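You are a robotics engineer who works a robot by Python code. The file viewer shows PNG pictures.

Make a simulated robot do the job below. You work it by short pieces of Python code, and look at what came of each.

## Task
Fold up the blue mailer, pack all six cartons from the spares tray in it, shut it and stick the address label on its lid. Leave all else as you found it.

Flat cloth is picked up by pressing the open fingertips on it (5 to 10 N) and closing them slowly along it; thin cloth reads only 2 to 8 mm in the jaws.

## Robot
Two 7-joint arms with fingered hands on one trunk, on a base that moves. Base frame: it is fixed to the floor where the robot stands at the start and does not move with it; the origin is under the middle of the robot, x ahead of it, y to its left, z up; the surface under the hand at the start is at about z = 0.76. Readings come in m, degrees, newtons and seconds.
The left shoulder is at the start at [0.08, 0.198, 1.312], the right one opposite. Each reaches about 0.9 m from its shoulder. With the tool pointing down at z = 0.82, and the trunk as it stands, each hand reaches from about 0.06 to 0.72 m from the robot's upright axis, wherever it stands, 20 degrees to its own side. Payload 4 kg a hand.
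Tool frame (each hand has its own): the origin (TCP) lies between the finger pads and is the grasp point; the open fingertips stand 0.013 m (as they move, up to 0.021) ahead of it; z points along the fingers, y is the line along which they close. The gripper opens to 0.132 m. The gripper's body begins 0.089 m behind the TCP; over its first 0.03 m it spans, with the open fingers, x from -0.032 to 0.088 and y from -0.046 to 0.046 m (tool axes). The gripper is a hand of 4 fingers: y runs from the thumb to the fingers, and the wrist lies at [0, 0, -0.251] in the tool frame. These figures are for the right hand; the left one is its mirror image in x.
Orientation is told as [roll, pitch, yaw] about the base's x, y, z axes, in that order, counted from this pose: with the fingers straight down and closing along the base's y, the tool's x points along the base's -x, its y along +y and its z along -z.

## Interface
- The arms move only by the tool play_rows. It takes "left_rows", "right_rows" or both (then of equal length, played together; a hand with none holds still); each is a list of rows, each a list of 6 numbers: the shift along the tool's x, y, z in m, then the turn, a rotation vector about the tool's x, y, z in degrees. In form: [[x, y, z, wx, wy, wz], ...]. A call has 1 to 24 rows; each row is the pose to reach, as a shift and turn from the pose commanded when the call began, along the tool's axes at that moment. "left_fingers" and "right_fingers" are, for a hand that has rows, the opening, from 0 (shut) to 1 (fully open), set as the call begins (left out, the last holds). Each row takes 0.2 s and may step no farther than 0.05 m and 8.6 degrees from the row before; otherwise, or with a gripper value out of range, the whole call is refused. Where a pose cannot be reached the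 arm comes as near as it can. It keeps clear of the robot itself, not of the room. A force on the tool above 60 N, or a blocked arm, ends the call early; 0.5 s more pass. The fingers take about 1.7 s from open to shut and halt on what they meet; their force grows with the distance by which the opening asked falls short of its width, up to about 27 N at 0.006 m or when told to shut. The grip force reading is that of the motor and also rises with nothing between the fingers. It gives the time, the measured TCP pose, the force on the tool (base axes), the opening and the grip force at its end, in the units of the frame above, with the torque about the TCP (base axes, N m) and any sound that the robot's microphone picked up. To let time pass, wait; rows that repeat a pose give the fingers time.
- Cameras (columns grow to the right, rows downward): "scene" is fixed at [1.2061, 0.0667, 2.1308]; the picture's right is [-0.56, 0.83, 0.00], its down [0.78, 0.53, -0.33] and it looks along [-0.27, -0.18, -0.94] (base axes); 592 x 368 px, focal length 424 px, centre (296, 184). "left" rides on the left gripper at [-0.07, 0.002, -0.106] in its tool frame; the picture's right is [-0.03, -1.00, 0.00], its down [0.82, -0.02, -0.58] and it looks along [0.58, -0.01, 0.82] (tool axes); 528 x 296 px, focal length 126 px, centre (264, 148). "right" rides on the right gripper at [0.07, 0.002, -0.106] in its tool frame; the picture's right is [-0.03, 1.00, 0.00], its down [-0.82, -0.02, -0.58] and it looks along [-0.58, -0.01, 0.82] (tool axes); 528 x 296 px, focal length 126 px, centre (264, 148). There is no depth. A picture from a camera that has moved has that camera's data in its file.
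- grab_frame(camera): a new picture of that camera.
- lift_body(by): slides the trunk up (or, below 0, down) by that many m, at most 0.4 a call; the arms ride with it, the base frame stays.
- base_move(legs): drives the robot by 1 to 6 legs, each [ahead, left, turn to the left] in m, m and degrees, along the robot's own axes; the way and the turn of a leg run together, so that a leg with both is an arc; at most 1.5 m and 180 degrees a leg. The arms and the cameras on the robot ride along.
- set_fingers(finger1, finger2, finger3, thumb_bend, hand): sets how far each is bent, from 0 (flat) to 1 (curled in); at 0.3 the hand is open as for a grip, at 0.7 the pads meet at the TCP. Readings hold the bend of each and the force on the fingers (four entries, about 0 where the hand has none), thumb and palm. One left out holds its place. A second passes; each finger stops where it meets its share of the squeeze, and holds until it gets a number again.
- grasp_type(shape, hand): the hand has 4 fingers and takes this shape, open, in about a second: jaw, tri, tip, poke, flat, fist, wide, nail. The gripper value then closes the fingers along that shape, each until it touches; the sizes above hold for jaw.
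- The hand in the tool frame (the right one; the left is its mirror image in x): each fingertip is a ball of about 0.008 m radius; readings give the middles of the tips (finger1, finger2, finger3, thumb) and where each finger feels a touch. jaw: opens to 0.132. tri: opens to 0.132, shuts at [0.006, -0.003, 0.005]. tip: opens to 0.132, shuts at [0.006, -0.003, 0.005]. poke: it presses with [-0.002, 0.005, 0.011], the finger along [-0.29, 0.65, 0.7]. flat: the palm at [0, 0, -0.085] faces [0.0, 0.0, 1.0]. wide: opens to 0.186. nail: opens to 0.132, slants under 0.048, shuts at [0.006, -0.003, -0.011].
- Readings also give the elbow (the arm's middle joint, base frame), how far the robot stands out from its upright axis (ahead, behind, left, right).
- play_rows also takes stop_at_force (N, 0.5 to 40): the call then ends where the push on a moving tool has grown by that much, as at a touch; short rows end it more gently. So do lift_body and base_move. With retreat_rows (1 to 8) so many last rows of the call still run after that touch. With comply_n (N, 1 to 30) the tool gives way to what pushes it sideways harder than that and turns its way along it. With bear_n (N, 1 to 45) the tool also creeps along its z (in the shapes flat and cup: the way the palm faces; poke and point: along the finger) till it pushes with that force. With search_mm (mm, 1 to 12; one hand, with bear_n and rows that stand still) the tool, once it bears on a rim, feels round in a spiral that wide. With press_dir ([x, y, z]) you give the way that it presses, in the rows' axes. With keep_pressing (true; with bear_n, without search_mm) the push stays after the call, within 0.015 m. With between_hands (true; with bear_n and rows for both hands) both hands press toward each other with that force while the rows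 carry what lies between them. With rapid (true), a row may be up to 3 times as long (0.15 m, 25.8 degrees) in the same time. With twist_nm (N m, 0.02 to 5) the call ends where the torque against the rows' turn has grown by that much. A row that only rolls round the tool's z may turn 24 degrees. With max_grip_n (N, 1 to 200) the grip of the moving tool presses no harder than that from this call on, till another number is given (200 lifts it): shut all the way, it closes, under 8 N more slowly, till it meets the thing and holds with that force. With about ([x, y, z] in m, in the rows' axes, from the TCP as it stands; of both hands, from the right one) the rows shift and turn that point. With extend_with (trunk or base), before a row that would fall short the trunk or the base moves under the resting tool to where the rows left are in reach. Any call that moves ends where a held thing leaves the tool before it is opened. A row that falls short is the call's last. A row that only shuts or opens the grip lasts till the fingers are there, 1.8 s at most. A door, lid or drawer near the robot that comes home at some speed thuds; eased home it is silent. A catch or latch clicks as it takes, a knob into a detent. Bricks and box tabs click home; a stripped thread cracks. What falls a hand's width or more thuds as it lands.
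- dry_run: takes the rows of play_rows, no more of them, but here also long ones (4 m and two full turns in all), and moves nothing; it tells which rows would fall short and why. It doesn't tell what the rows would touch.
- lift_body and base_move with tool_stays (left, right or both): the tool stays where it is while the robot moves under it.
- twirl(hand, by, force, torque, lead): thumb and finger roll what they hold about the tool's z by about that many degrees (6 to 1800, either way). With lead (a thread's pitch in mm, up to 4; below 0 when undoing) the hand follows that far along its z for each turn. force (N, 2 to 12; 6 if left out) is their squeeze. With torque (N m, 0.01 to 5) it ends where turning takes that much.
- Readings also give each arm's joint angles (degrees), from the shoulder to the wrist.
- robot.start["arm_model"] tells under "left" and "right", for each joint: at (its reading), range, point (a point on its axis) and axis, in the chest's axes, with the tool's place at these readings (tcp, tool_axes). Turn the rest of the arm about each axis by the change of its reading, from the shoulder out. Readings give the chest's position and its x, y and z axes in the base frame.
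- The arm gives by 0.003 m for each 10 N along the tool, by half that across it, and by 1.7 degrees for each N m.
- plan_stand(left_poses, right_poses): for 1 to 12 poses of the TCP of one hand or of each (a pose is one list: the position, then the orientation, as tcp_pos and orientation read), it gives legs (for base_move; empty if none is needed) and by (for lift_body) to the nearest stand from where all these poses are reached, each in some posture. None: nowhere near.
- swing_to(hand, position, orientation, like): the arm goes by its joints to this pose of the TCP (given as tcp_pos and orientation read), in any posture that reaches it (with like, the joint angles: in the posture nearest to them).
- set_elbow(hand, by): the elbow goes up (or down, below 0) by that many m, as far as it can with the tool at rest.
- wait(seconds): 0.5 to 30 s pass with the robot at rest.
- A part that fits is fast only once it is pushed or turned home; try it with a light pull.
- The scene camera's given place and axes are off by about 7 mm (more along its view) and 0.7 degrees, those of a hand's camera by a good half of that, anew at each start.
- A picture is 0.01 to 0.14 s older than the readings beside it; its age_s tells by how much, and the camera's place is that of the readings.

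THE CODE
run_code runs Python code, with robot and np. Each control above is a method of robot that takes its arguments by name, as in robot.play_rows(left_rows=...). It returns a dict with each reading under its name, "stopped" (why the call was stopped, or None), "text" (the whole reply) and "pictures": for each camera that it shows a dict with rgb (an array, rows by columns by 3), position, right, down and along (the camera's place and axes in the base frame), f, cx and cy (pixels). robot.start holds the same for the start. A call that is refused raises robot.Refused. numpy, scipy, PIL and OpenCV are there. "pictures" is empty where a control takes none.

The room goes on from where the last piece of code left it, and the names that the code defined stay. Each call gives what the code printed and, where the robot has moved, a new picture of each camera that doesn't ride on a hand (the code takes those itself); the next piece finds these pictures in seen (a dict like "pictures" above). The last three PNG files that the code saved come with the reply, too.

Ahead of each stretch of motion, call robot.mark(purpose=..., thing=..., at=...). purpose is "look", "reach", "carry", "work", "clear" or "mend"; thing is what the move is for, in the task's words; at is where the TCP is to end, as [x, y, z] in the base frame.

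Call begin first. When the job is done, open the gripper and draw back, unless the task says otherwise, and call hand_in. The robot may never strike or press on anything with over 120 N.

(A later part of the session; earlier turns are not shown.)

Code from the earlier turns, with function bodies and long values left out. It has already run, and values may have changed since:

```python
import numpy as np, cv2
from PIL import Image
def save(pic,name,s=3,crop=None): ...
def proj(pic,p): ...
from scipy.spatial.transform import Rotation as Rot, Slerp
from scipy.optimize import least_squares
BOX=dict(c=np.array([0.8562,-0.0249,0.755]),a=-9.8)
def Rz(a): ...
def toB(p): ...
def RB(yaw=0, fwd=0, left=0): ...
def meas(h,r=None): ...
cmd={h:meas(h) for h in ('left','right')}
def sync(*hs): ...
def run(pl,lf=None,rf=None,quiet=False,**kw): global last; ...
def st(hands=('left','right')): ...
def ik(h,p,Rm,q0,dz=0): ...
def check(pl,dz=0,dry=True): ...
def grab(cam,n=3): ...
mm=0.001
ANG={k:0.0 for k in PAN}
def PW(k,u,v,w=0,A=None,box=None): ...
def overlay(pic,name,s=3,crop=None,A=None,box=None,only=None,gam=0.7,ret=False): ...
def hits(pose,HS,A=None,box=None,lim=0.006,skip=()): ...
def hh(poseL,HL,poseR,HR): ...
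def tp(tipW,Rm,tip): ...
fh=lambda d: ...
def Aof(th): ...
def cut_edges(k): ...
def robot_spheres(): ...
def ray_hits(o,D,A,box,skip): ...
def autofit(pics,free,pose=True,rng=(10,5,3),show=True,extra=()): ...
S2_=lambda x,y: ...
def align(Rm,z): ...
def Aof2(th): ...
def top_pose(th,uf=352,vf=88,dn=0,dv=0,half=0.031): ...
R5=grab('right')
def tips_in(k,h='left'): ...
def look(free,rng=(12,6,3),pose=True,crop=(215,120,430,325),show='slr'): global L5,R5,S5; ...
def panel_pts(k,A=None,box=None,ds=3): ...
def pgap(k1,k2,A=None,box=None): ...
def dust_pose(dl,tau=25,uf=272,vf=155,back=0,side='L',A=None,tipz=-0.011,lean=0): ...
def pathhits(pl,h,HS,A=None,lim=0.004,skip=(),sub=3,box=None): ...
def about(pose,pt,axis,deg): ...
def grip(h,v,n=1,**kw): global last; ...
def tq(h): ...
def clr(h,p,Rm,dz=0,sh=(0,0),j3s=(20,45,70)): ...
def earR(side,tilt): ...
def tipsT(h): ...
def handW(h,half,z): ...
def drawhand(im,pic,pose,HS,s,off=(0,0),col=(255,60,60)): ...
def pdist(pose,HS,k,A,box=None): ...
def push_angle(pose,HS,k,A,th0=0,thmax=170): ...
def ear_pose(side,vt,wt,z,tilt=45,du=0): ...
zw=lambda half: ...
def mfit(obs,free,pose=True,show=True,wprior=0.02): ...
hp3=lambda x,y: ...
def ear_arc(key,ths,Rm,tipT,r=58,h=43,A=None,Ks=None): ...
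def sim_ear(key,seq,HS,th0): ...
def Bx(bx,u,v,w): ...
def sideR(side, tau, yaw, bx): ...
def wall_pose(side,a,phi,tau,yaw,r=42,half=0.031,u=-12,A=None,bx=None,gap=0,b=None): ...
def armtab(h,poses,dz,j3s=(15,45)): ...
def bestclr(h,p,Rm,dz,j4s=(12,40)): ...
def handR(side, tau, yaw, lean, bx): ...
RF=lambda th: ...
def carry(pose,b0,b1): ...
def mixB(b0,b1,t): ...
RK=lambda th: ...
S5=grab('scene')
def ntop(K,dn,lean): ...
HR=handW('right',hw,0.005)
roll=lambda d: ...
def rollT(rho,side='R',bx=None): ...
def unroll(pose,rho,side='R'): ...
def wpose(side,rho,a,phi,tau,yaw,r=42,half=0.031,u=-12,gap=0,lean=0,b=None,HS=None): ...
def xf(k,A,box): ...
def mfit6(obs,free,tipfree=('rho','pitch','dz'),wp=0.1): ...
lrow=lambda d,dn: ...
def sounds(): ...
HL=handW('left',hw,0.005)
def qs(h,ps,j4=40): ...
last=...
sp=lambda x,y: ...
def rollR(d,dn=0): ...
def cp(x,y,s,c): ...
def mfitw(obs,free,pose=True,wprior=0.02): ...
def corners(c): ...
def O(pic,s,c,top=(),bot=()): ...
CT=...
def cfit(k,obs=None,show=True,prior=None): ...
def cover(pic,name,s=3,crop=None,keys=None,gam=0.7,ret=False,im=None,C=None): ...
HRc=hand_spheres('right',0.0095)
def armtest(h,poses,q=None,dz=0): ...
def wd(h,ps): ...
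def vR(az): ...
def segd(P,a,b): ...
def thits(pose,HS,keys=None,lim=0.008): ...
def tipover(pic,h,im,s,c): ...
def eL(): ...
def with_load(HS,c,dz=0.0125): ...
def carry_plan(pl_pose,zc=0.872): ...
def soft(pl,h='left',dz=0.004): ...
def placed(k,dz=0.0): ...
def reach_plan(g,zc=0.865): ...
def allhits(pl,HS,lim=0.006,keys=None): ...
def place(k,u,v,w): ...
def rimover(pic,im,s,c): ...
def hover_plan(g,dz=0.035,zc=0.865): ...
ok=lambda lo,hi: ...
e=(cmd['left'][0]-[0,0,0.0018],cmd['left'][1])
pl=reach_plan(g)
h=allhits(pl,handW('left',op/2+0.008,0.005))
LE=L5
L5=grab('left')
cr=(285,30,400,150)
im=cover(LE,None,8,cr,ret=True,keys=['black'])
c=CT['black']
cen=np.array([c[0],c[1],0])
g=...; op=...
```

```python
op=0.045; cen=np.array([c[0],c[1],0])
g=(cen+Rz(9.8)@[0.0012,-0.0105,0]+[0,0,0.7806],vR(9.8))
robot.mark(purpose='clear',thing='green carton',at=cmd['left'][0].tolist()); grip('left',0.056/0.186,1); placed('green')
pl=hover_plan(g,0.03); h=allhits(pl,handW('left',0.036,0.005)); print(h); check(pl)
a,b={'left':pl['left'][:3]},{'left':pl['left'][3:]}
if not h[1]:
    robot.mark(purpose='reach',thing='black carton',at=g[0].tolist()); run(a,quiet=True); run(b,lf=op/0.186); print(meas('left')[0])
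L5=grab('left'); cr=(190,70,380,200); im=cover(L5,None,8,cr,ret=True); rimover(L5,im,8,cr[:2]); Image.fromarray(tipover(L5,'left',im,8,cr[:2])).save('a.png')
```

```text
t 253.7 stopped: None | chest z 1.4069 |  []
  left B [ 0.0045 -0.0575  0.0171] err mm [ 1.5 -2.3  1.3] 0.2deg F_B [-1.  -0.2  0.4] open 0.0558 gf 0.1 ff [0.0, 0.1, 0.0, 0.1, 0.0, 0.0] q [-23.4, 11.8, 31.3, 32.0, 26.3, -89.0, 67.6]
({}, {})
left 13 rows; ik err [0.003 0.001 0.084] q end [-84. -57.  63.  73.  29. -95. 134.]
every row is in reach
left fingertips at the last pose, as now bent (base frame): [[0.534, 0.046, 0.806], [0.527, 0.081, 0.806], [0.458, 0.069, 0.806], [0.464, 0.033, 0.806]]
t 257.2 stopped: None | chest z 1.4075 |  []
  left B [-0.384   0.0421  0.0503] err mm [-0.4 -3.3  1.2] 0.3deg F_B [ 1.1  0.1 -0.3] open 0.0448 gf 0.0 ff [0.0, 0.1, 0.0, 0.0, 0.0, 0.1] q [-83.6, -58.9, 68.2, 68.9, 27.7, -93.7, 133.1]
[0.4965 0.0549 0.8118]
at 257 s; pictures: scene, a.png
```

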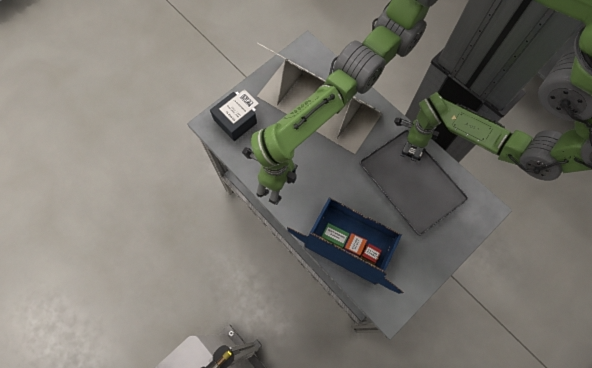

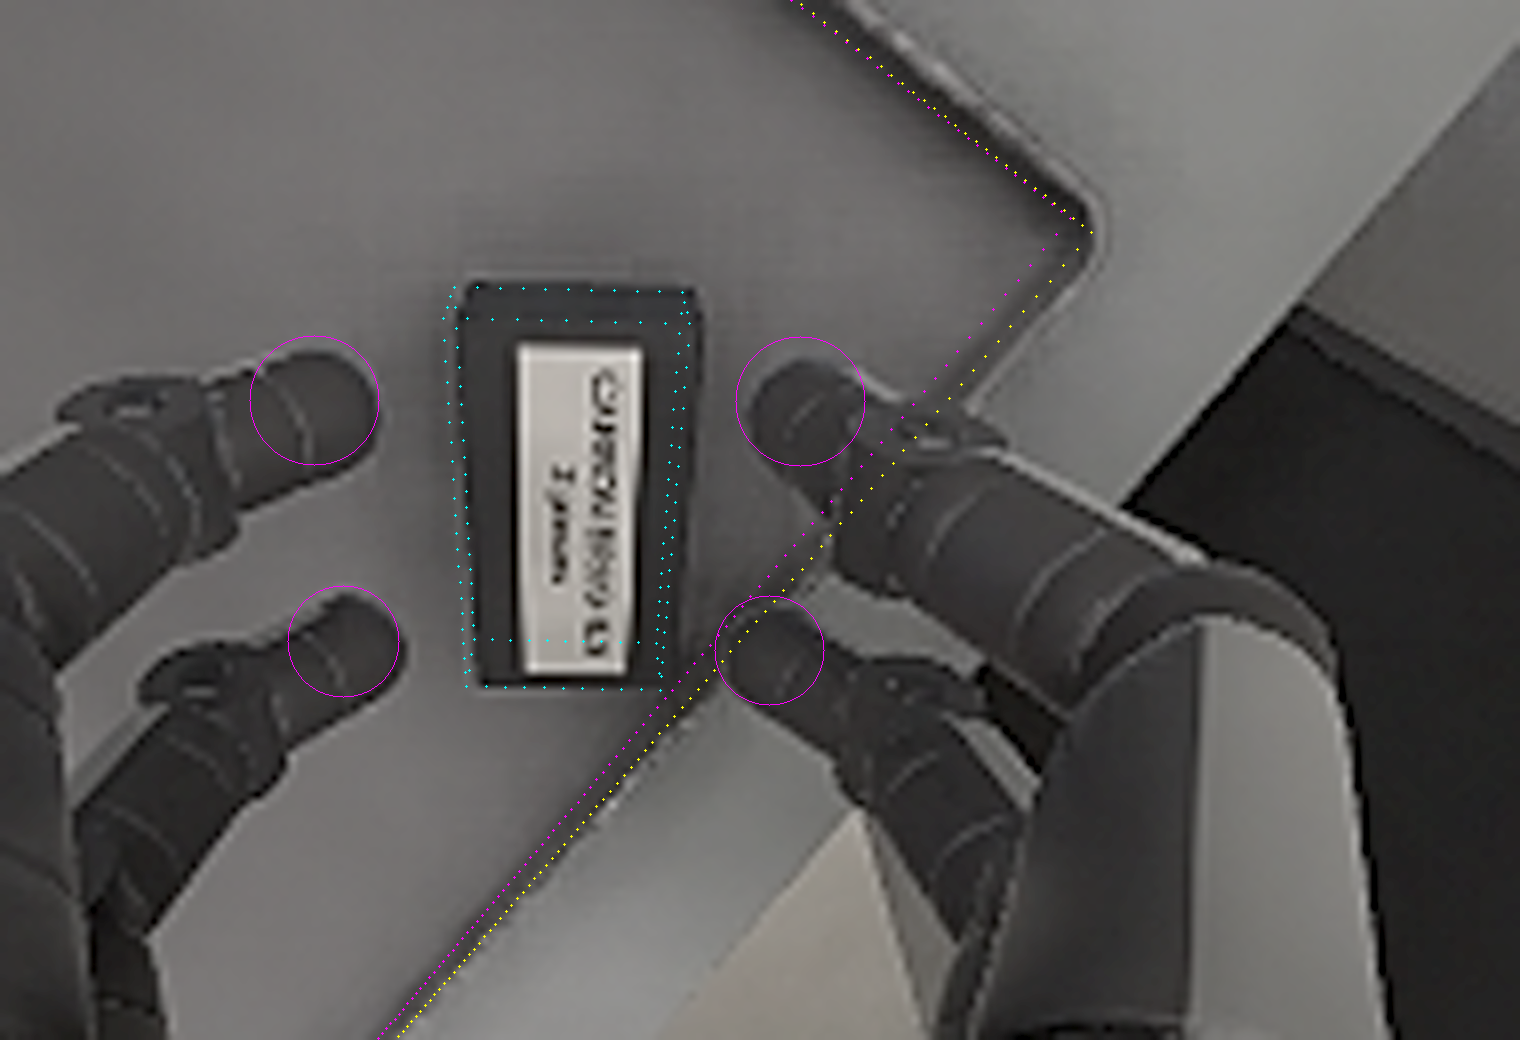

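```python
g=(g[0]+Rz(9.8)@[-0.0006,0.0018,-0.001],g[1])
run({'left':[(g[0]+[0,0,z],g[1]) for z in (0.016,0.004,0)]}); print(meas('left')[0])
if not last['stopped'] and abs(last['left_wrist_force'][2])<6: grip('left',0,1,max_grip_n=10)
L5=grab('left'); save(L5,'a.png',6,(190,70,340,200))
if 0.029<last['left_opening']<0.037 and min(np.array(last['left_finger forces'])[[0,1,2,4]])>0.8:
    CT['black'][3]=0.086
    place('black',0.003,-0.0552-0.0095,0.0158+0.0185); L5=grab('left'); overlay(L5,'l.png')
```

```text
t 258.2 stopped: None | chest z 1.4075 |  []
  left B [-0.3843  0.0456  0.0199] err mm [ 0.1 -1.6  1.8] 0.2deg F_B [ 0.5 -0.4  0.1] open 0.0448 gf 0.1 ff [0.0, 0.1, 0.1, 0.0, 0.1, 0.0] q [-83.8, -54.8, 63.8, 65.0, 25.7, -88.2, 131.0]
[0.4959 0.0583 0.7814]
t 259.3 stopped: None | chest z 1.4075 |  []
  left B [-0.3844  0.0454  0.0203] err mm [-0.1 -1.8  2.2] 0.1deg F_B [ 0.3 -0.7  0.1] open 0.0323 gf 10.2 ff [4.0, 3.2, 3.3, 0.1, 3.9, 0.0] q [-83.8, -54.9, 63.8, 65.1, 25.7, -88.2, 131.1]
{}
t 262.9 stopped: None | chest z 1.4077 |  []
  left B [ 0.0039 -0.0681  0.0388] err mm [ 0.9 -3.4  4.5] 0.3deg F_B [0.3 1.3 6.4] open 0.0323 gf 9.7 ff [9.1, 9.0, 8.8, 0.1, 9.6, 0.0] q [-24.3, 10.1, 38.9, 27.4, 26.8, -90.8, 69.5]
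[ 0.8944 -0.0108  0.8003]
at 263 s; pictures: scene, a.png, l.png
```

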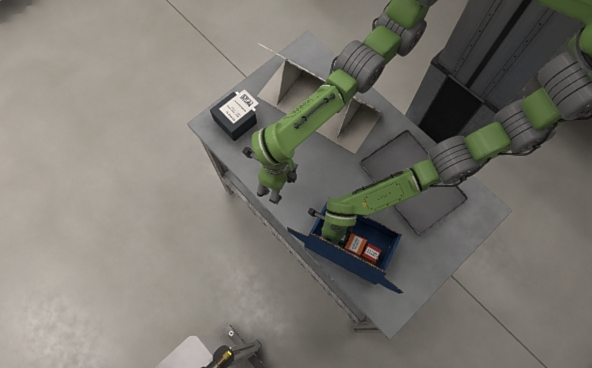

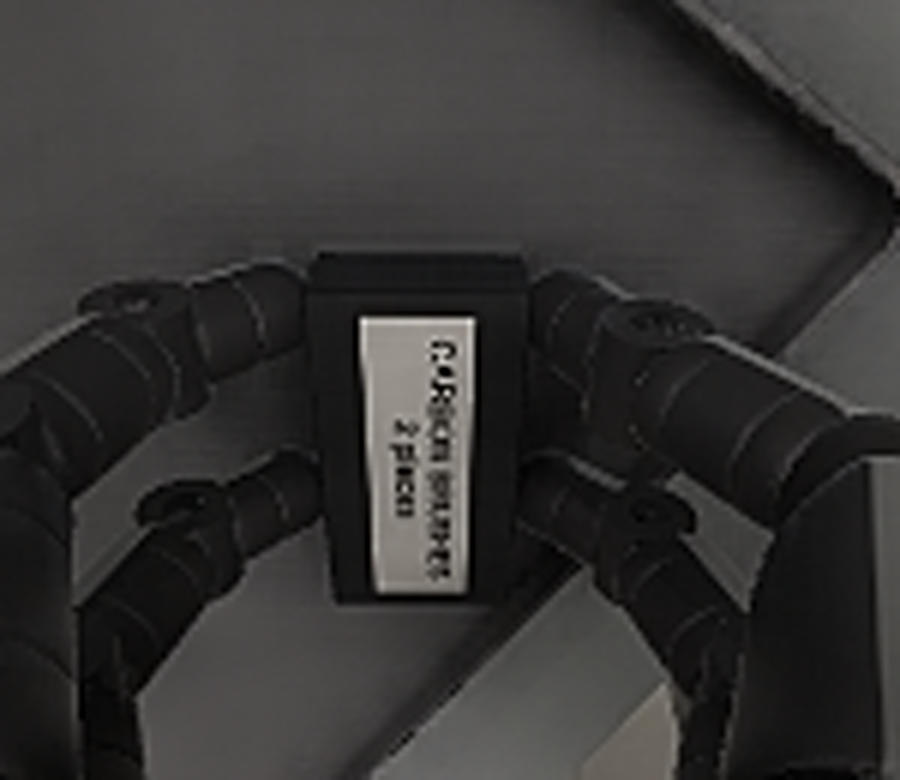

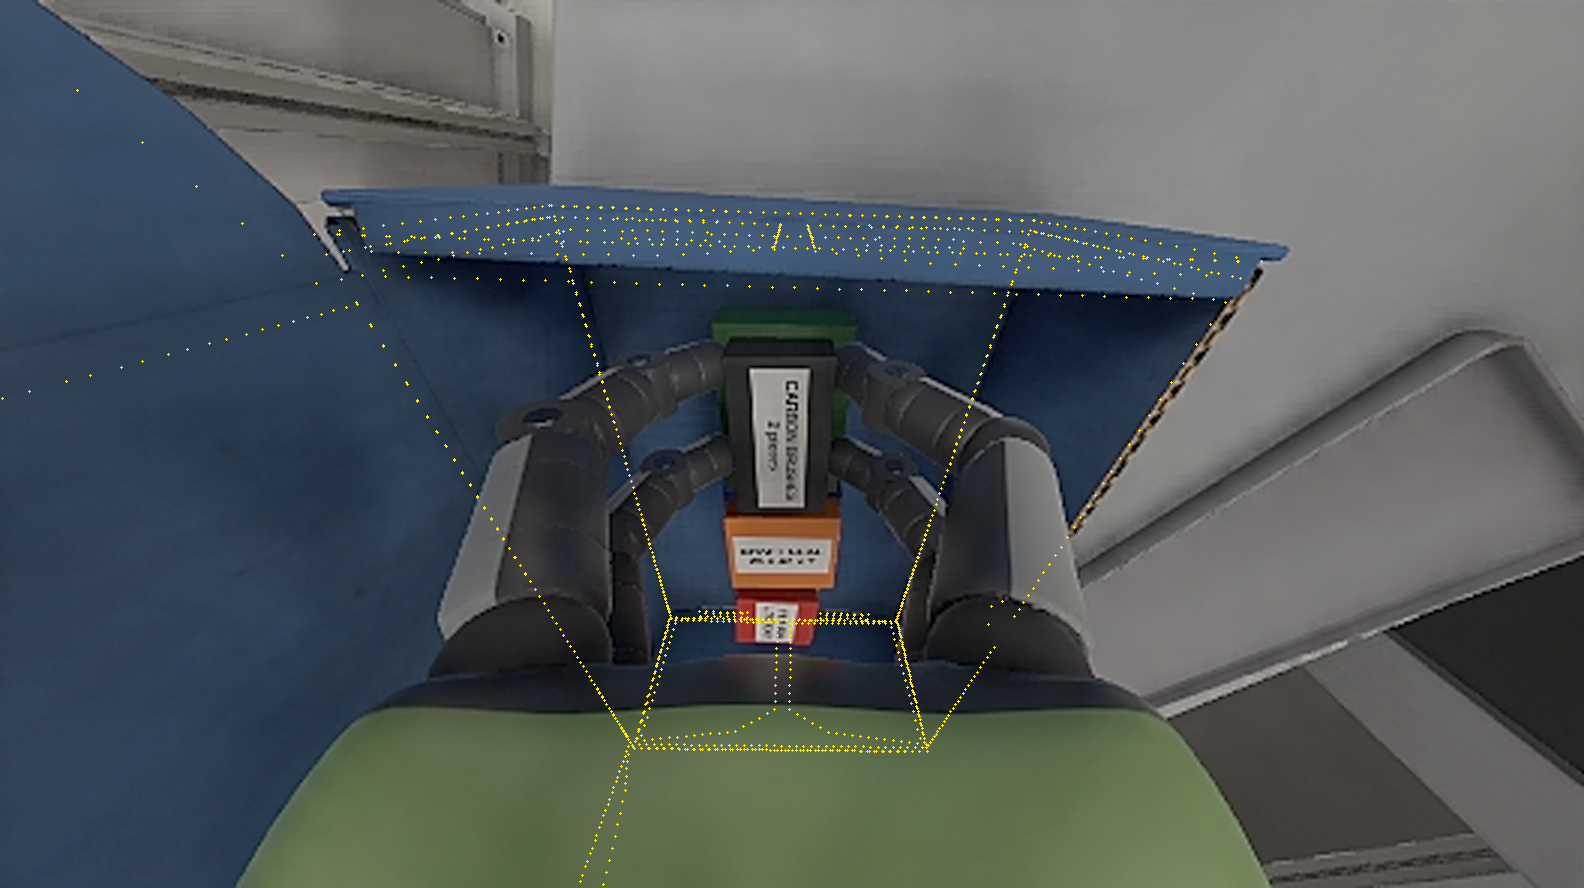

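```python
robot.mark(purpose='clear',thing='black carton',at=cmd['left'][0].tolist())
e=(cmd['left'][0]+[0,0,0.002],cmd['left'][1]); run({'left':[e]*3},lf=0.046/0.186); placed('black',0.019); sync('left'); st()
look(None,crop=(270,175,440,310),show='')
save(L5,'a.png',6,(90,45,450,130)); overlay(R5,'b.png',10,(215,110,320,245)); overlay(S5,'c.png',8,(275,185,420,305))
```

```text
t 264.1 stopped: None | chest z 1.4079 |  []
  left B [ 0.0039 -0.067   0.0372] err mm [ 0.9 -2.3  0.9] 0.2deg F_B [0.4 0.3 1.2] open 0.0461 gf 0.0 ff [0.0, 0.0, 0.1, 0.0, 0.0, 0.0] q [-24.4, 9.7, 39.2, 27.6, 26.7, -90.8, 69.6]
t 264.1 stopped: None | chest z 1.4079 |  []
  left B [ 0.0039 -0.067   0.0372] err mm [0. 0. 0.] 0.0deg F_B [0.4 0.3 1.2] open 0.0461 gf 0.0 ff [0.0, 0.0, 0.1, 0.0, 0.0, 0.0] q [-24.4, 9.7, 39.2, 27.6, 26.7, -90.8, 69.6]
  right B [ 0.0199 -0.2454  0.3104] err mm [-0.1 -0.4  0.4] 0.2deg F_B [-0.2  0.5 -0.5] open 0.0405 gf 0.2 ff [0.0, 0.0, 0.0, 0.0, 0.0, 0.0] q [-4.3, 8.5, 78.1, 20.9, 51.2, -136.3, -140.4]
  board clearance 0.183
at 264 s; pictures: scene, b.png, c.png
```

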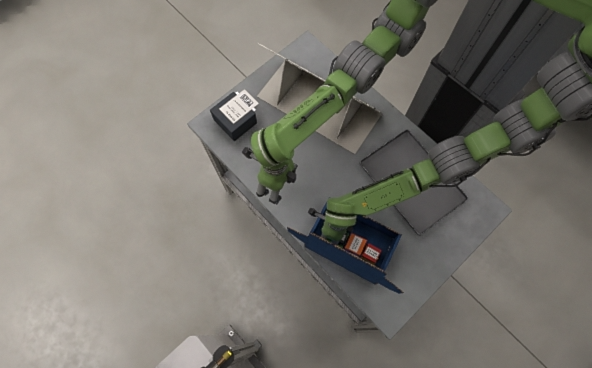

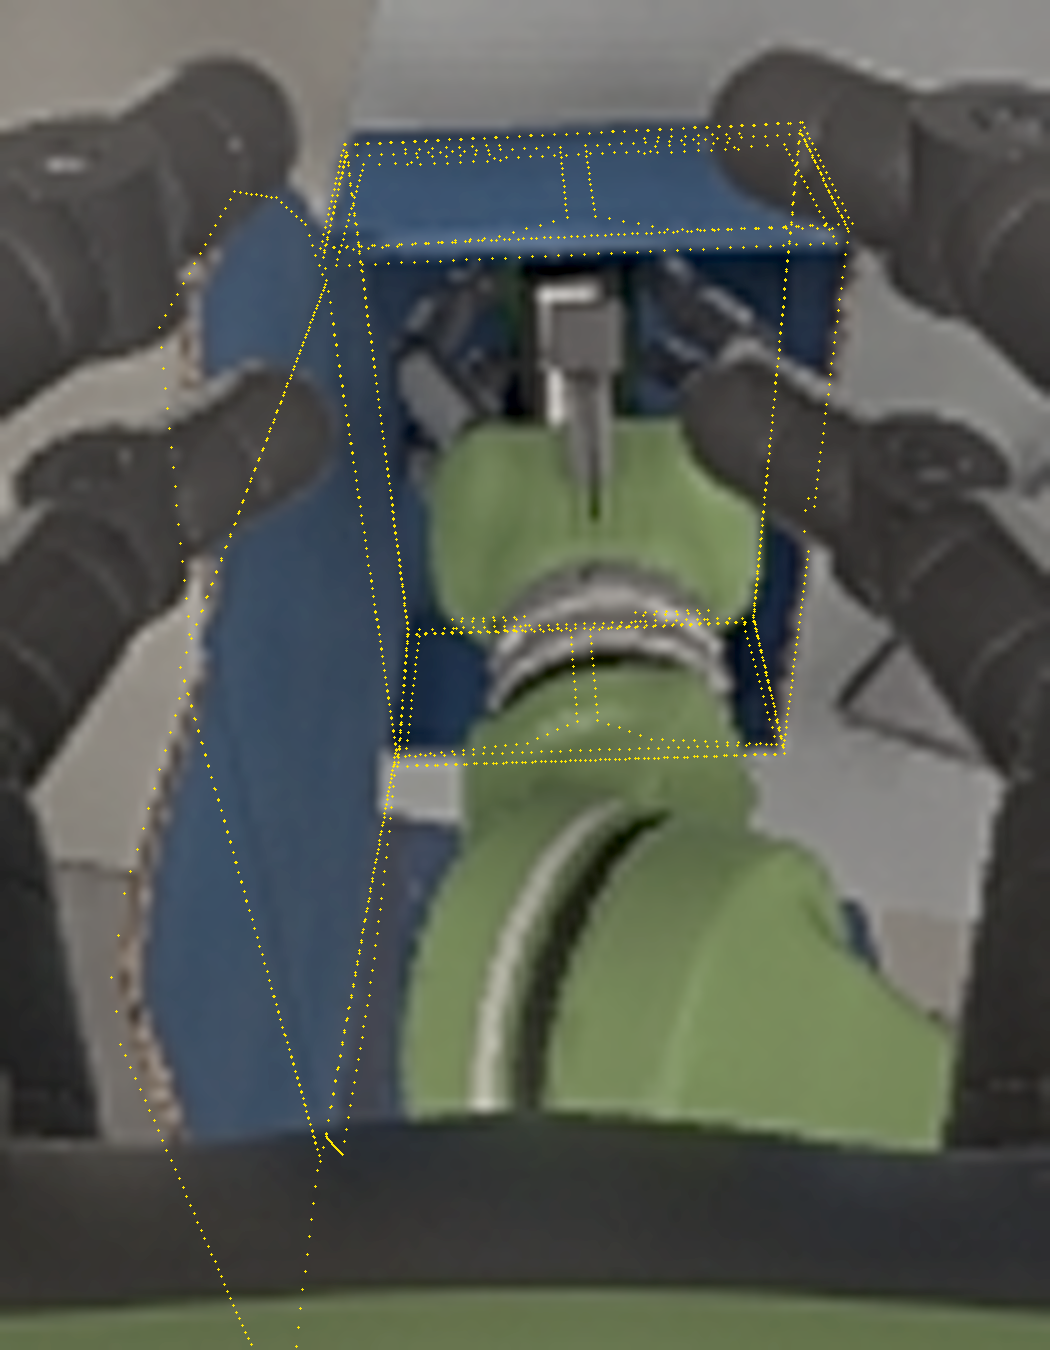

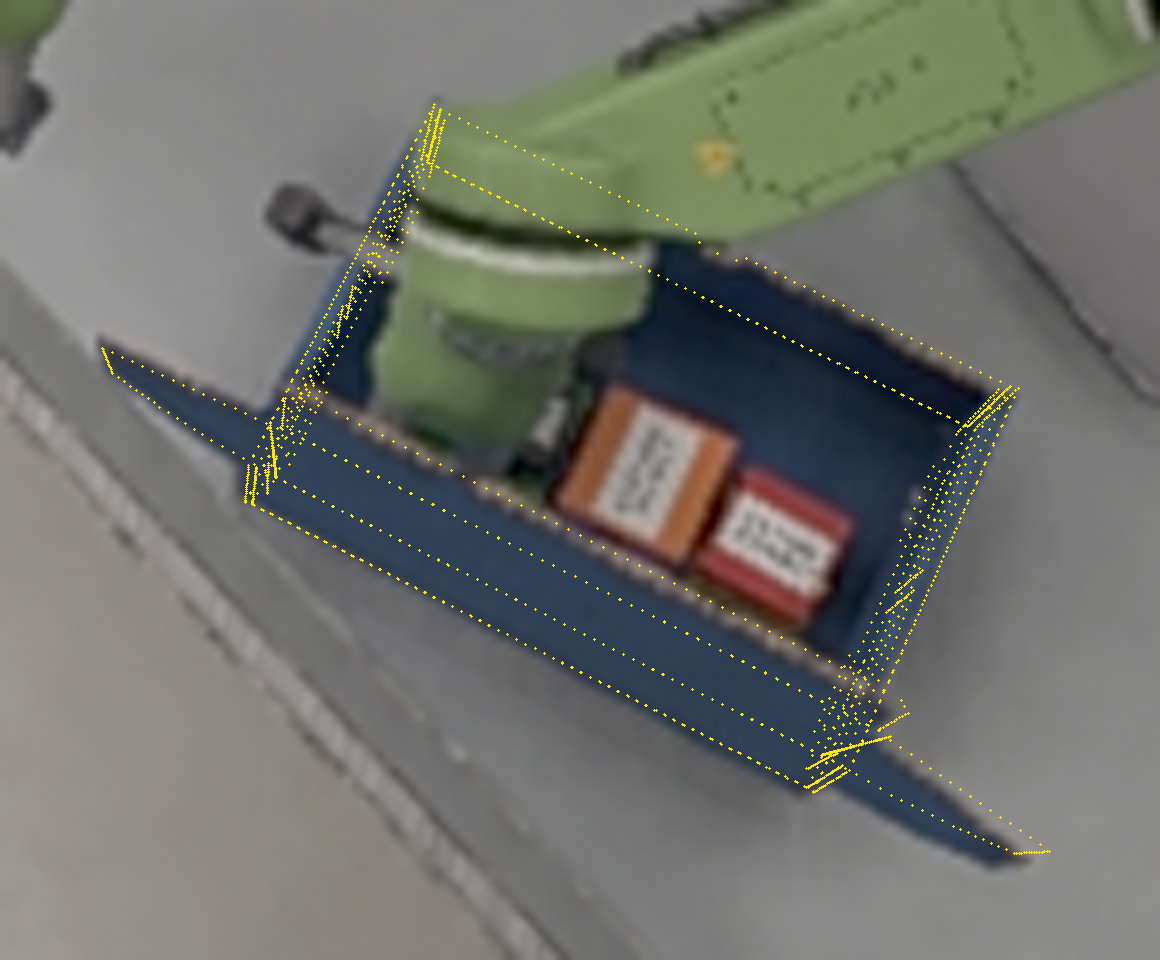

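```python
overlay(L5,'a.png',10,(95,45,215,135),gam=0.6); overlay(L5,'b.png',10,(320,55,440,135),gam=0.6); overlay(L5,'c.png',10,(205,180,325,230),gam=0.5)
```

```text
at 264 s; pictures: a.png, b.png, c.png
```

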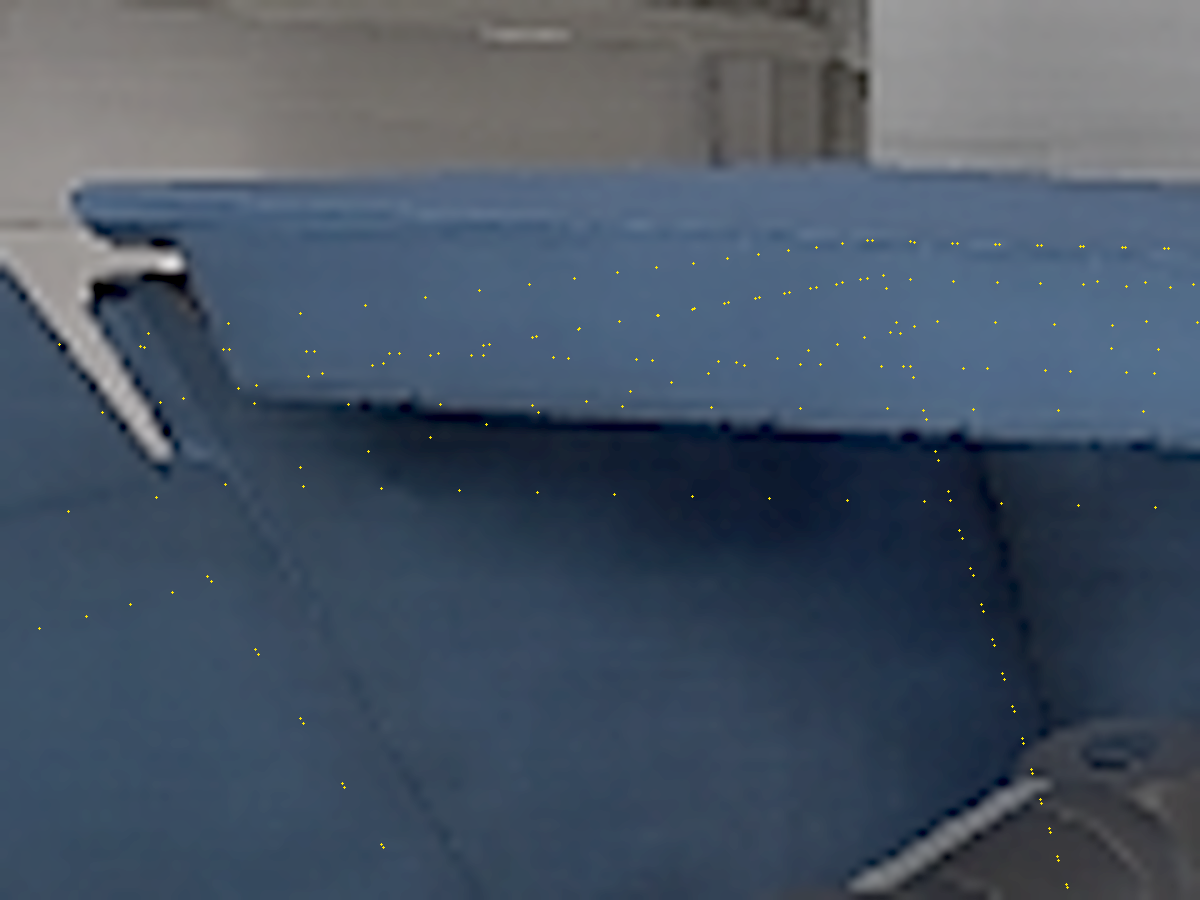

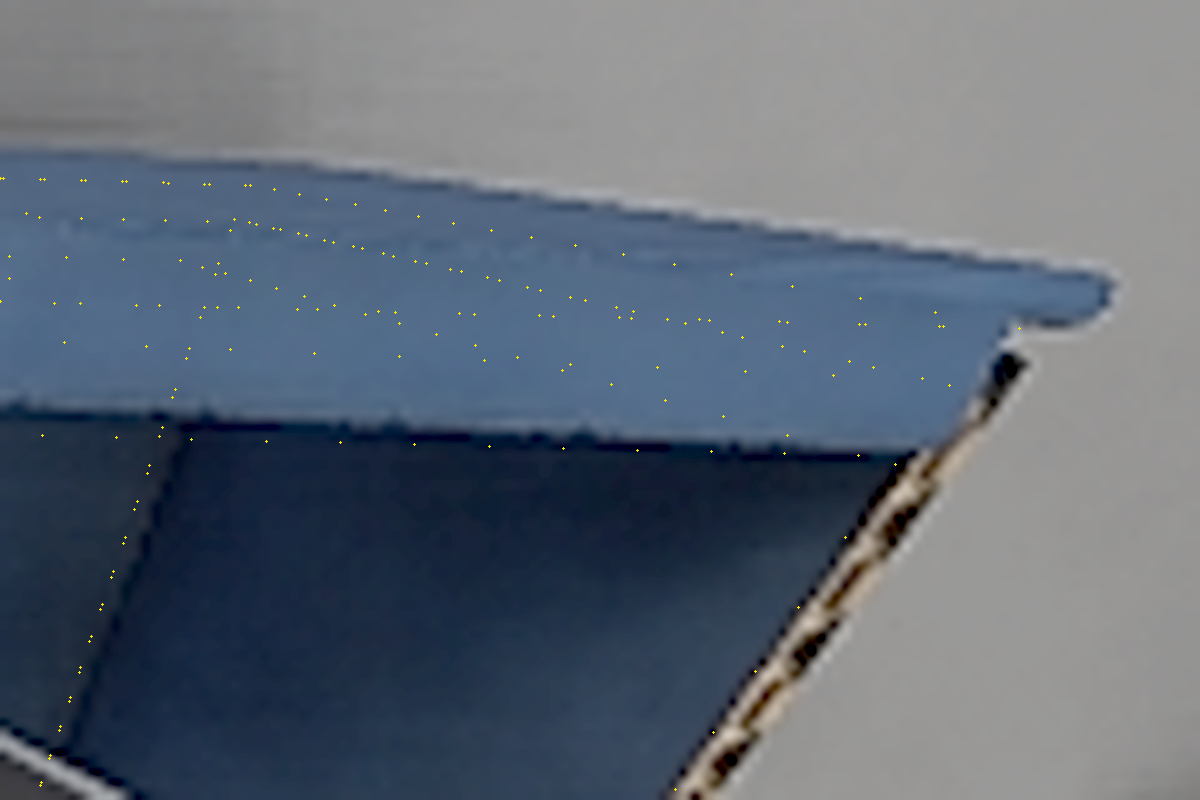

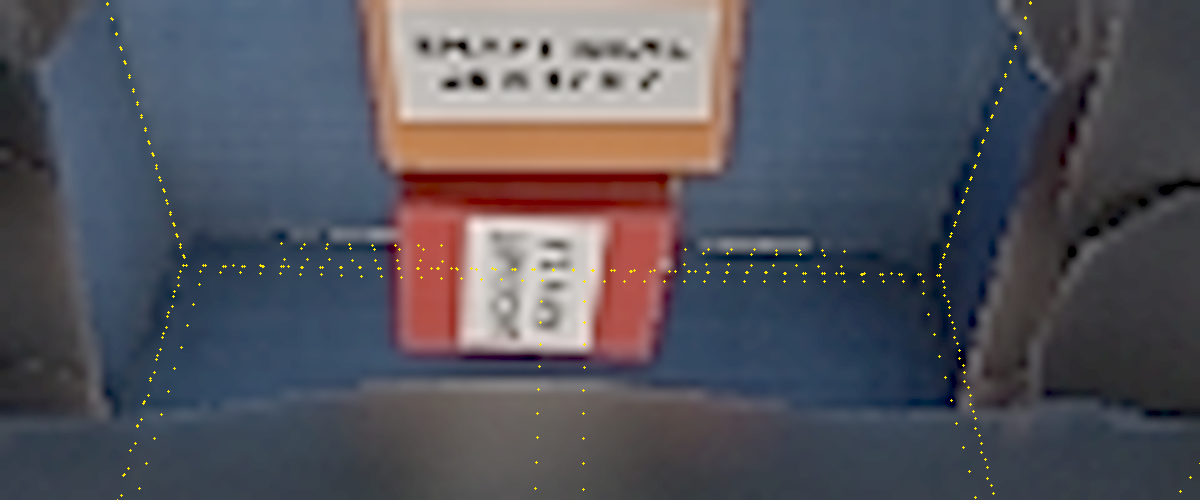

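```python
def mfitz(obs,free,wprior=0.05,zfree=True):
    A_in=dict(ANG); b_in=dict(BOX)
    def un(x):
        A=dict(A_in); A.update(zip(free,x[4:])); return A,dict(c=b_in['c']+np.r_[x[:2]*mm,x[3]*mm],a=b_in['a']+x[2])
    def res(x):
        A,bx=un(x); r=[]
        for o in obs:
            pic,px,k=o[:3]; Pw=PW(k,*o[3],A,bx); sig=np.hypot(0.5,pic['f']*0.0012/((Pw-pic['position'])@pic['along'])); e=proj(pic,Pw)-px
            if len(o)>4:
                d=proj(pic,PW(k,*o[4],A,bx))-proj(pic,Pw); d/=np.linalg.norm(d); e=e-d*(e@d)
            r.append(e/sig)
        return np.array(r)
    s=least_squares(lambda x:np.r_[res(x).ravel(),x[:3]*0.01,x[3]*(0.1 if zfree else 100),(x[4:]-[A_in[k] for k in free])*wprior],np.r_[0,0,0,0,[ANG[k] for k in free]],loss='soft_l1')
    A,bx=un(s.x); ANG.update({k:float(v) for k,v in A.items()}); BOX.update(bx)
    print('box',BOX['c'],round(BOX['a'],2),{k:round(ANG[k],1) for k in free},np.linalg.norm(res(s.x),axis=1).round(1))
ca,cb,cc,cR,cS=(95,45),(320,55),(205,180),(215,110),(275,185)
obs=[(L5,cp(85,210,10,ca),'AR',(82,-202,0)),(L5,cp(255,405,10,ca),'CR',(78,-208.5,-1.2)),(L5,cp(170,462,10,ca),'lid',(160,-114.5,0)),
(L5,cp(1105,295,10,cb),'AR',(-82,-202,0)),(L5,cp(915,458,10,cb),'CR',(-78,-208.5,-1.2)),
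(L5,cp(185,235,10,cc),'base',(80,118,1.5)),(L5,cp(945,255,10,cc),'base',(-80,118,1.5)),
(L5,cp(1040,700,10,ca),'base',(80,-60,1.5),(80,0,1.5)),(L5,cp(75,745,10,cb),'base',(-80,-60,1.5),(-80,0,1.5)),(L5,cp(700,790,10,cb),'F',(-156.5,-60,0),(-156.5,-30,0)),
(R5,cp(350,133,10,cR),'AR',(82,-126,-1.5)),(R5,cp(785,745,10,cR),'F',(-156.5,123,0)),(R5,cp(385,752,10,cR),'lid',(160,114.5,1.2)),
(R5,cp(128,980,10,cR),'tuck',(386,-92,0)),(R5,cp(175,1130,10,cR),'tuck',(386,-40,0),(386,0,0)),(R5,cp(160,800,10,cR),'tuck',(345,-110,0),(360,-110,0)),(R5,cp(188,340,10,cR),'dR',(288,-181,0)),
(S5,cp(100,345,8,cS),'dR',(288,-181,0)),(S5,cp(1030,860,8,cS),'dL',(288,181,0)),(S5,cp(995,868,8,cS),'dL',(228,181,0)),(S5,cp(480,485,8,cS),'tuck',(386,-40,0),(386,0,0)),(S5,cp(780,640,8,cS),'tuck',(386,60,0),(386,0,0)),(S5,cp(1012,395,8,cS),'AL',(-82,202,0)),(S5,cp(808,792,8,cS),'AL',(82,126,-1.5))]
mfitz(obs,['F','K','lid','tuck','dL','dR'])
overlay(L5,'a.png',3); overlay(R5,'b.png',8,(215,110,320,245)); overlay(S5,'c.png',8,(275,185,420,305))
```

```text
box [0.8816 0.0533 0.7607] 5.49 {'F': 90.3, 'K': 88.3, 'lid': -2.4, 'tuck': 1.8, 'dL': -9.6, 'dR': 0.7} [1.3 0.9 1.8 0.3 0.5 0.6 1.  0.3 0.8 0.3 0.9 0.7 1.5 5.6 0.8 0.2 4.5 3.1 0.4 0.9 0.6 0.2 1.3 0.5]
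at 264 s; pictures: a.png, b.png, c.png
```

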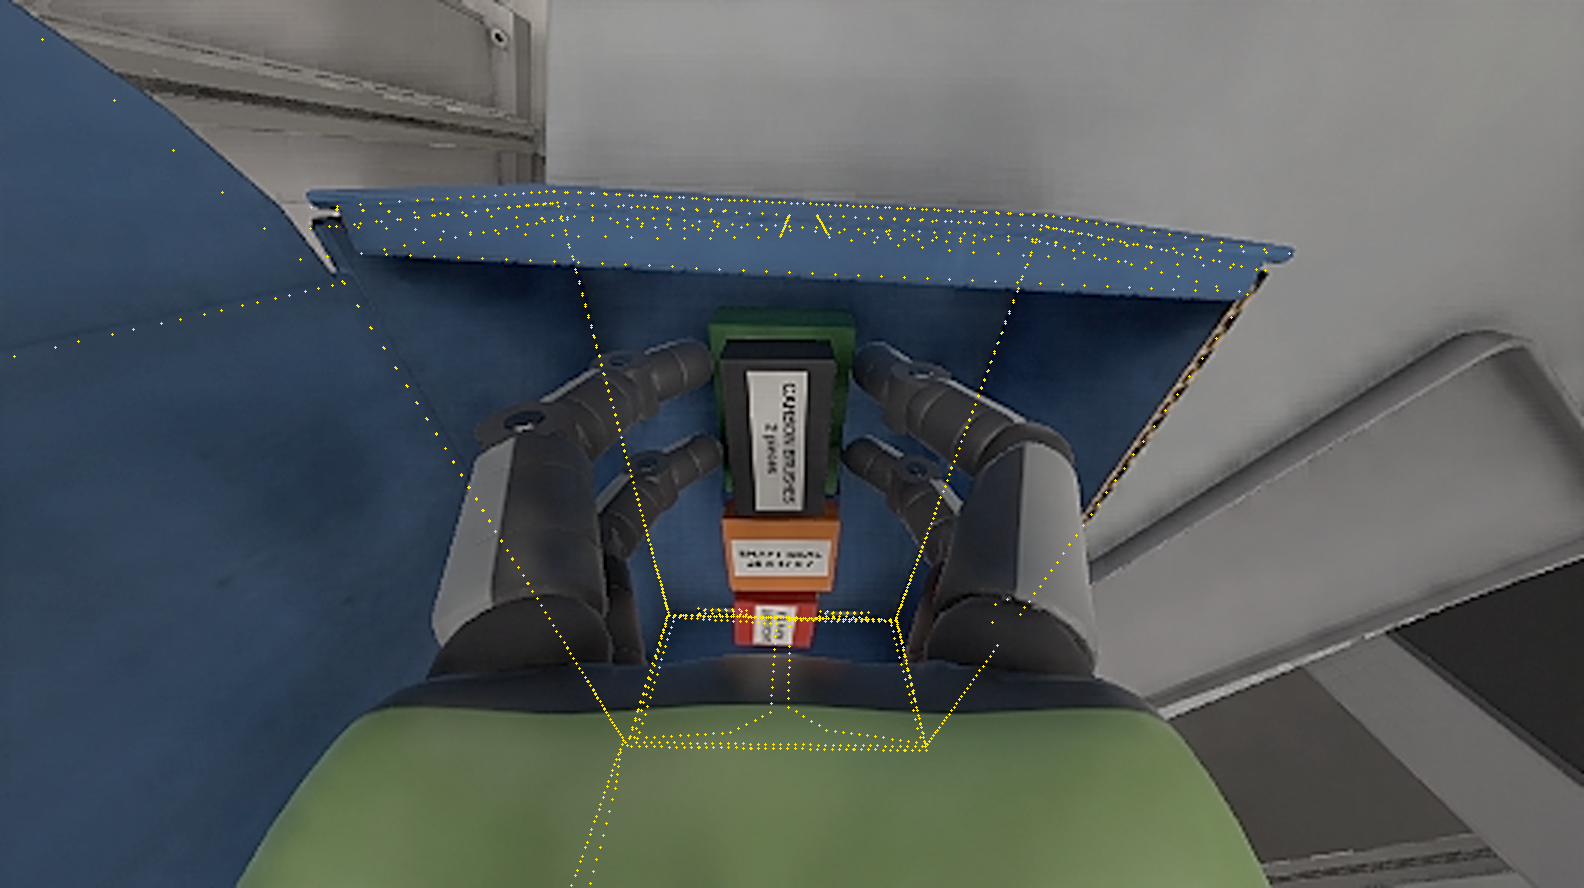

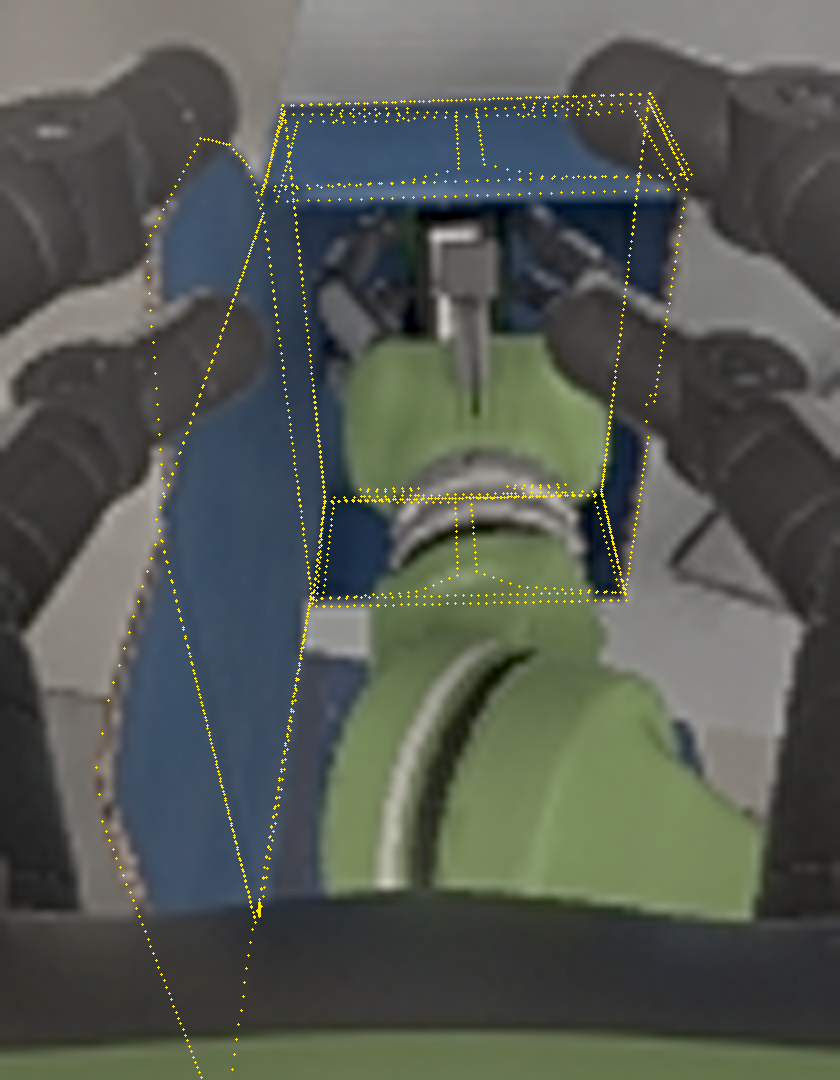

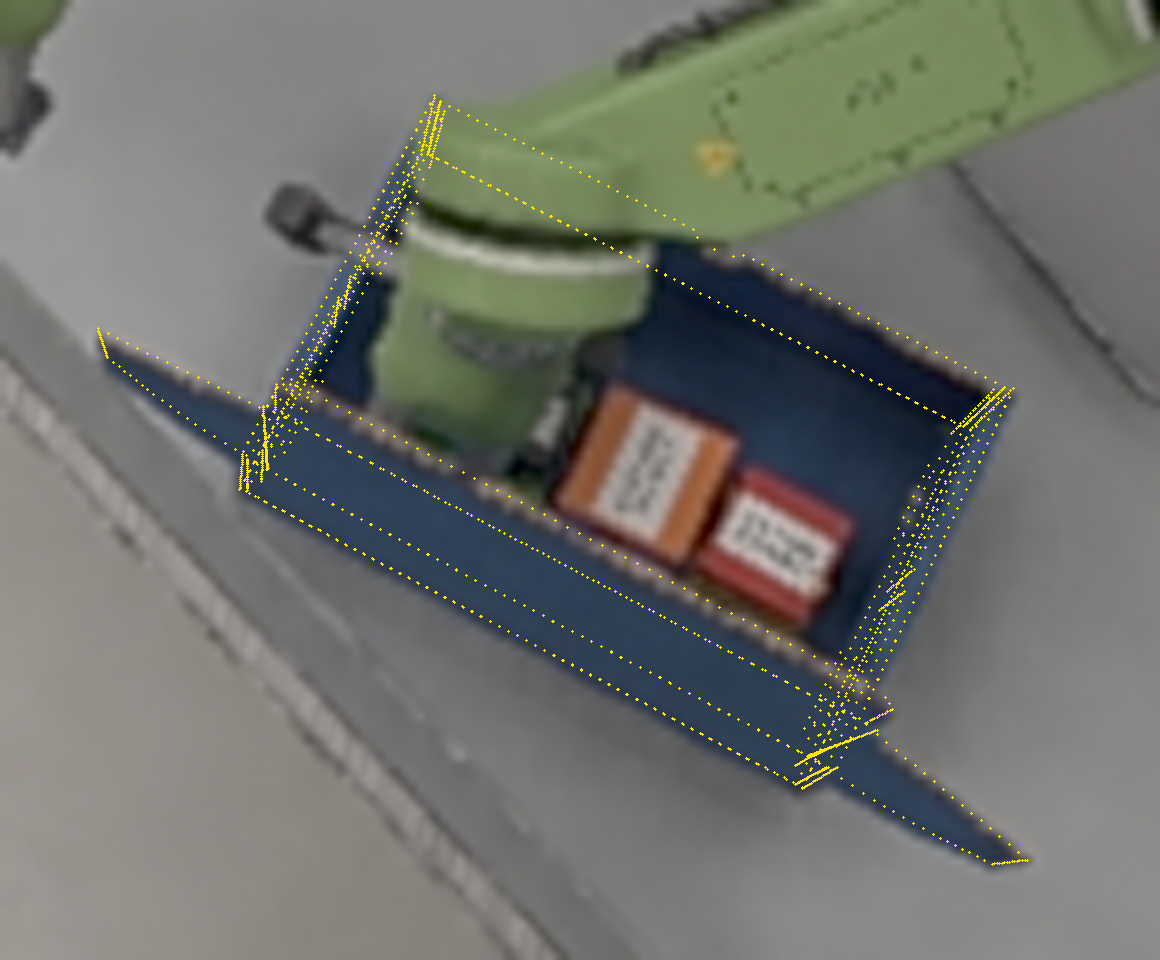

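```python
BOX['c']=np.r_[BOX['c'][:2],0.7615]
print(sorted(set(HL[2].tolist())), HL[0][:,2].min())
def flap_pose(side,dl,tl,fw,h=47,uf=276,gap=0,half=0.031,A=None,yaw=0):
    s=1 if side=='L' else -1; A=dict(A or ANG); A['d'+side]=dl
    Rm=RB(-90*s+yaw,fw,-s*tl); tip=[-0.018,s*half,0.005]
    return tp(PW('d'+side,uf,s*(114.5+h),-9.5-gap,A),Rm,tip),A
def tuck_pose(h,v,lid=None,th=None,d=45,lead=0,A=None,back=0):
    A=dict(A or ANG)
    if lid is not None: A['lid']=lid
    if th is not None: A['tuck']=th
    Rk,t=xf('tuck',A,BOX); z=-Rk[:,0]; xx=Rk[:,1] if h=='left' else -Rk[:,1]; Rm=np.stack([xx,np.cross(z,xx),z],1)
    Rm=Rot.from_rotvec(-np.radians(lead)*Rk[:,1]).as_matrix()@Rm
    return tp(PW('tuck',318+d+back,v,0,A),Rm,[0,0,0.005]),A
FS=[(-10,14,0),(10,14,0),(30,15,2),(50,16,4),(70,17,7),(90,18,11),(110,19,15),(128,20,19),(143,20,22)]
for side,h,HS in (('L','left',HL),('R','right',HR)):
    q=np.array(last[h+'_joint angles'])
    for dl,tl,fw in FS:
        ps,A_=flap_pose(side,dl,tl,fw); q,ep,er=ik(h,*ps,q)
        print(side,dl,(toB(ps[0])*1000).round(),round(ep,1),q.round(0),{k:float(v) for k,v in hits(ps,HS,A_,lim=0.005).items()})
tR,_=tuck_pose('right',-65); print(toB(tR[0]),ik('right',*tR,np.array(last['right_joint angles'])))
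print([hh(flap_pose('L',*f)[0],HL,tR,HRc) for f in FS[-3:]])
```

```text
['cam', 'cube', 'f1.d', 'f1.m', 'f1.p', 'f1.tip', 'f2.d', 'f2.m', 'f2.p', 'f2.tip', 'f3.d', 'f3.m', 'f3.p', 'f3.tip', 'f4.d', 'f4.m', 'f4.p', 'f4.tip', 'palm', 'wrist'] -0.251
L -10 [ 78. 178. 193.] 0.0 [  16.  -14.   70.   44.   57. -124.   47.] {'dL/f1.d': 1.7, 'dL/f1.tip': -1.5}
L 10 [ 62. 181. 195.] 0.0 [  16.  -19.   73.   47.   58. -125.   47.] {'dL/f1.d': 2.5, 'dL/f1.tip': -1.5}
L 30 [ 46. 178. 194.] 0.0 [  16.  -26.   75.   53.   58. -123.   46.] {'dL/f1.d': 2.6, 'dL/f1.tip': -1.5}
L 50 [ 31. 170. 194.] 0.0 [  16.  -32.   75.   59.   57. -120.   46.] {'dL/f1.d': 2.3, 'dL/f1.tip': -1.5}
L 70 [ 20. 157. 193.] 0.0 [  14.  -37.   75.   65.   55. -115.   45.] {'dL/f1.d': 1.8, 'dL/f1.tip': -1.5}
L 90 [ 14. 141. 191.] 0.0 [  11.  -41.   73.   71.   51. -108.   44.] {'dL/f1.m': 3.9, 'dL/f1.d': 1.2, 'dL/f1.tip': -1.5}
L 110 [ 13. 123. 189.] 0.0 [   8.  -44.   70.   75.   47. -101.   43.] {'dL/f1.m': 3.0, 'dL/f1.d': 0.7, 'dL/f1.tip': -1.5}
L 128 [ 18. 108. 186.] 0.0 [  5. -44.  68.  78.  43. -93.  43.] {'dL/f1.m': 2.4, 'dL/f1.d': 0.4, 'dL/f1.tip': -1.5}
L 143 [ 26.  97. 184.] 0.0 [  3. -44.  66.  79.  39. -88.  43.] {'dL/f1.m': 1.6, 'dL/f1.d': 0.1, 'dL/f1.tip': -1.5}
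R -10 [  78. -178.  193.] 0.0 [  -6.   27.   45.   18.   50. -112. -154.] {'dR/f3.d': 1.7, 'dR/f3.tip': -1.5}
R 10 [  62. -181.  195.] 0.0 [  -5.   21.   51.   20.   52. -115. -153.] {'dR/f3.d': 2.5, 'dR/f3.tip': -1.5}
R 30 [  46. -178.  194.] 0.0 [  -4.   12.   57.   24.   54. -116. -153.] {'dR/f3.d': 2.6, 'dR/f3.tip': -1.5}
R 50 [  31. -170.  194.] 0.0 [  -4.    4.   63.   28.   55. -116. -153.] {'dR/f3.d': 2.3, 'dR/f3.tip': -1.5}
R 70 [  20. -157.  193.] 0.0 [  -5.   -4.   67.   34.   55. -113. -153.] {'dR/f3.d': 1.8, 'dR/f3.tip': -1.5}
R 90 [  14. -141.  191.] 0.0 [  -6.  -11.   69.   40.   55. -109. -153.] {'dR/f3.m': 3.9, 'dR/f3.d': 1.2, 'dR/f3.tip': -1.5}
R 110 [  13. -123.  189.] 0.0 [  -7.  -16.   69.   45.   53. -103. -154.] {'dR/f3.m': 3.0, 'dR/f3.d': 0.7, 'dR/f3.tip': -1.5}
R 128 [  18. -108.  186.] 0.0 [  -9.  -19.   68.   49.   51.  -97. -156.] {'dR/f3.m': 2.4, 'dR/f3.d': 0.4, 'dR/f3.tip': -1.5}
R 143 [ 26. -97. 184.] 0.0 [ -10.  -20.   67.   51.   49.  -92. -156.] {'dR/f3.m': 1.6, 'dR/f3.d': 0.1, 'dR/f3.tip': -1.5}
[ 0.0969 -0.065   0.286 ] (array([ -23.608 ,   34.2658,   50.9265,   13.105 ,   44.1714, -125.1251, -129.4966]), np.float64(0.009846359843924311), np.float64(0.0042163463502548505))
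[(np.float64(125.0), np.str_('cam'), np.str_('f2.p')), (np.float64(115.2), np.str_('cam'), np.str_('f2.p')), (np.float64(105.3), np.str_('cam'), np.str_('f2.p'))]
at 264 s; pictures: none, as the robot has not moved
```

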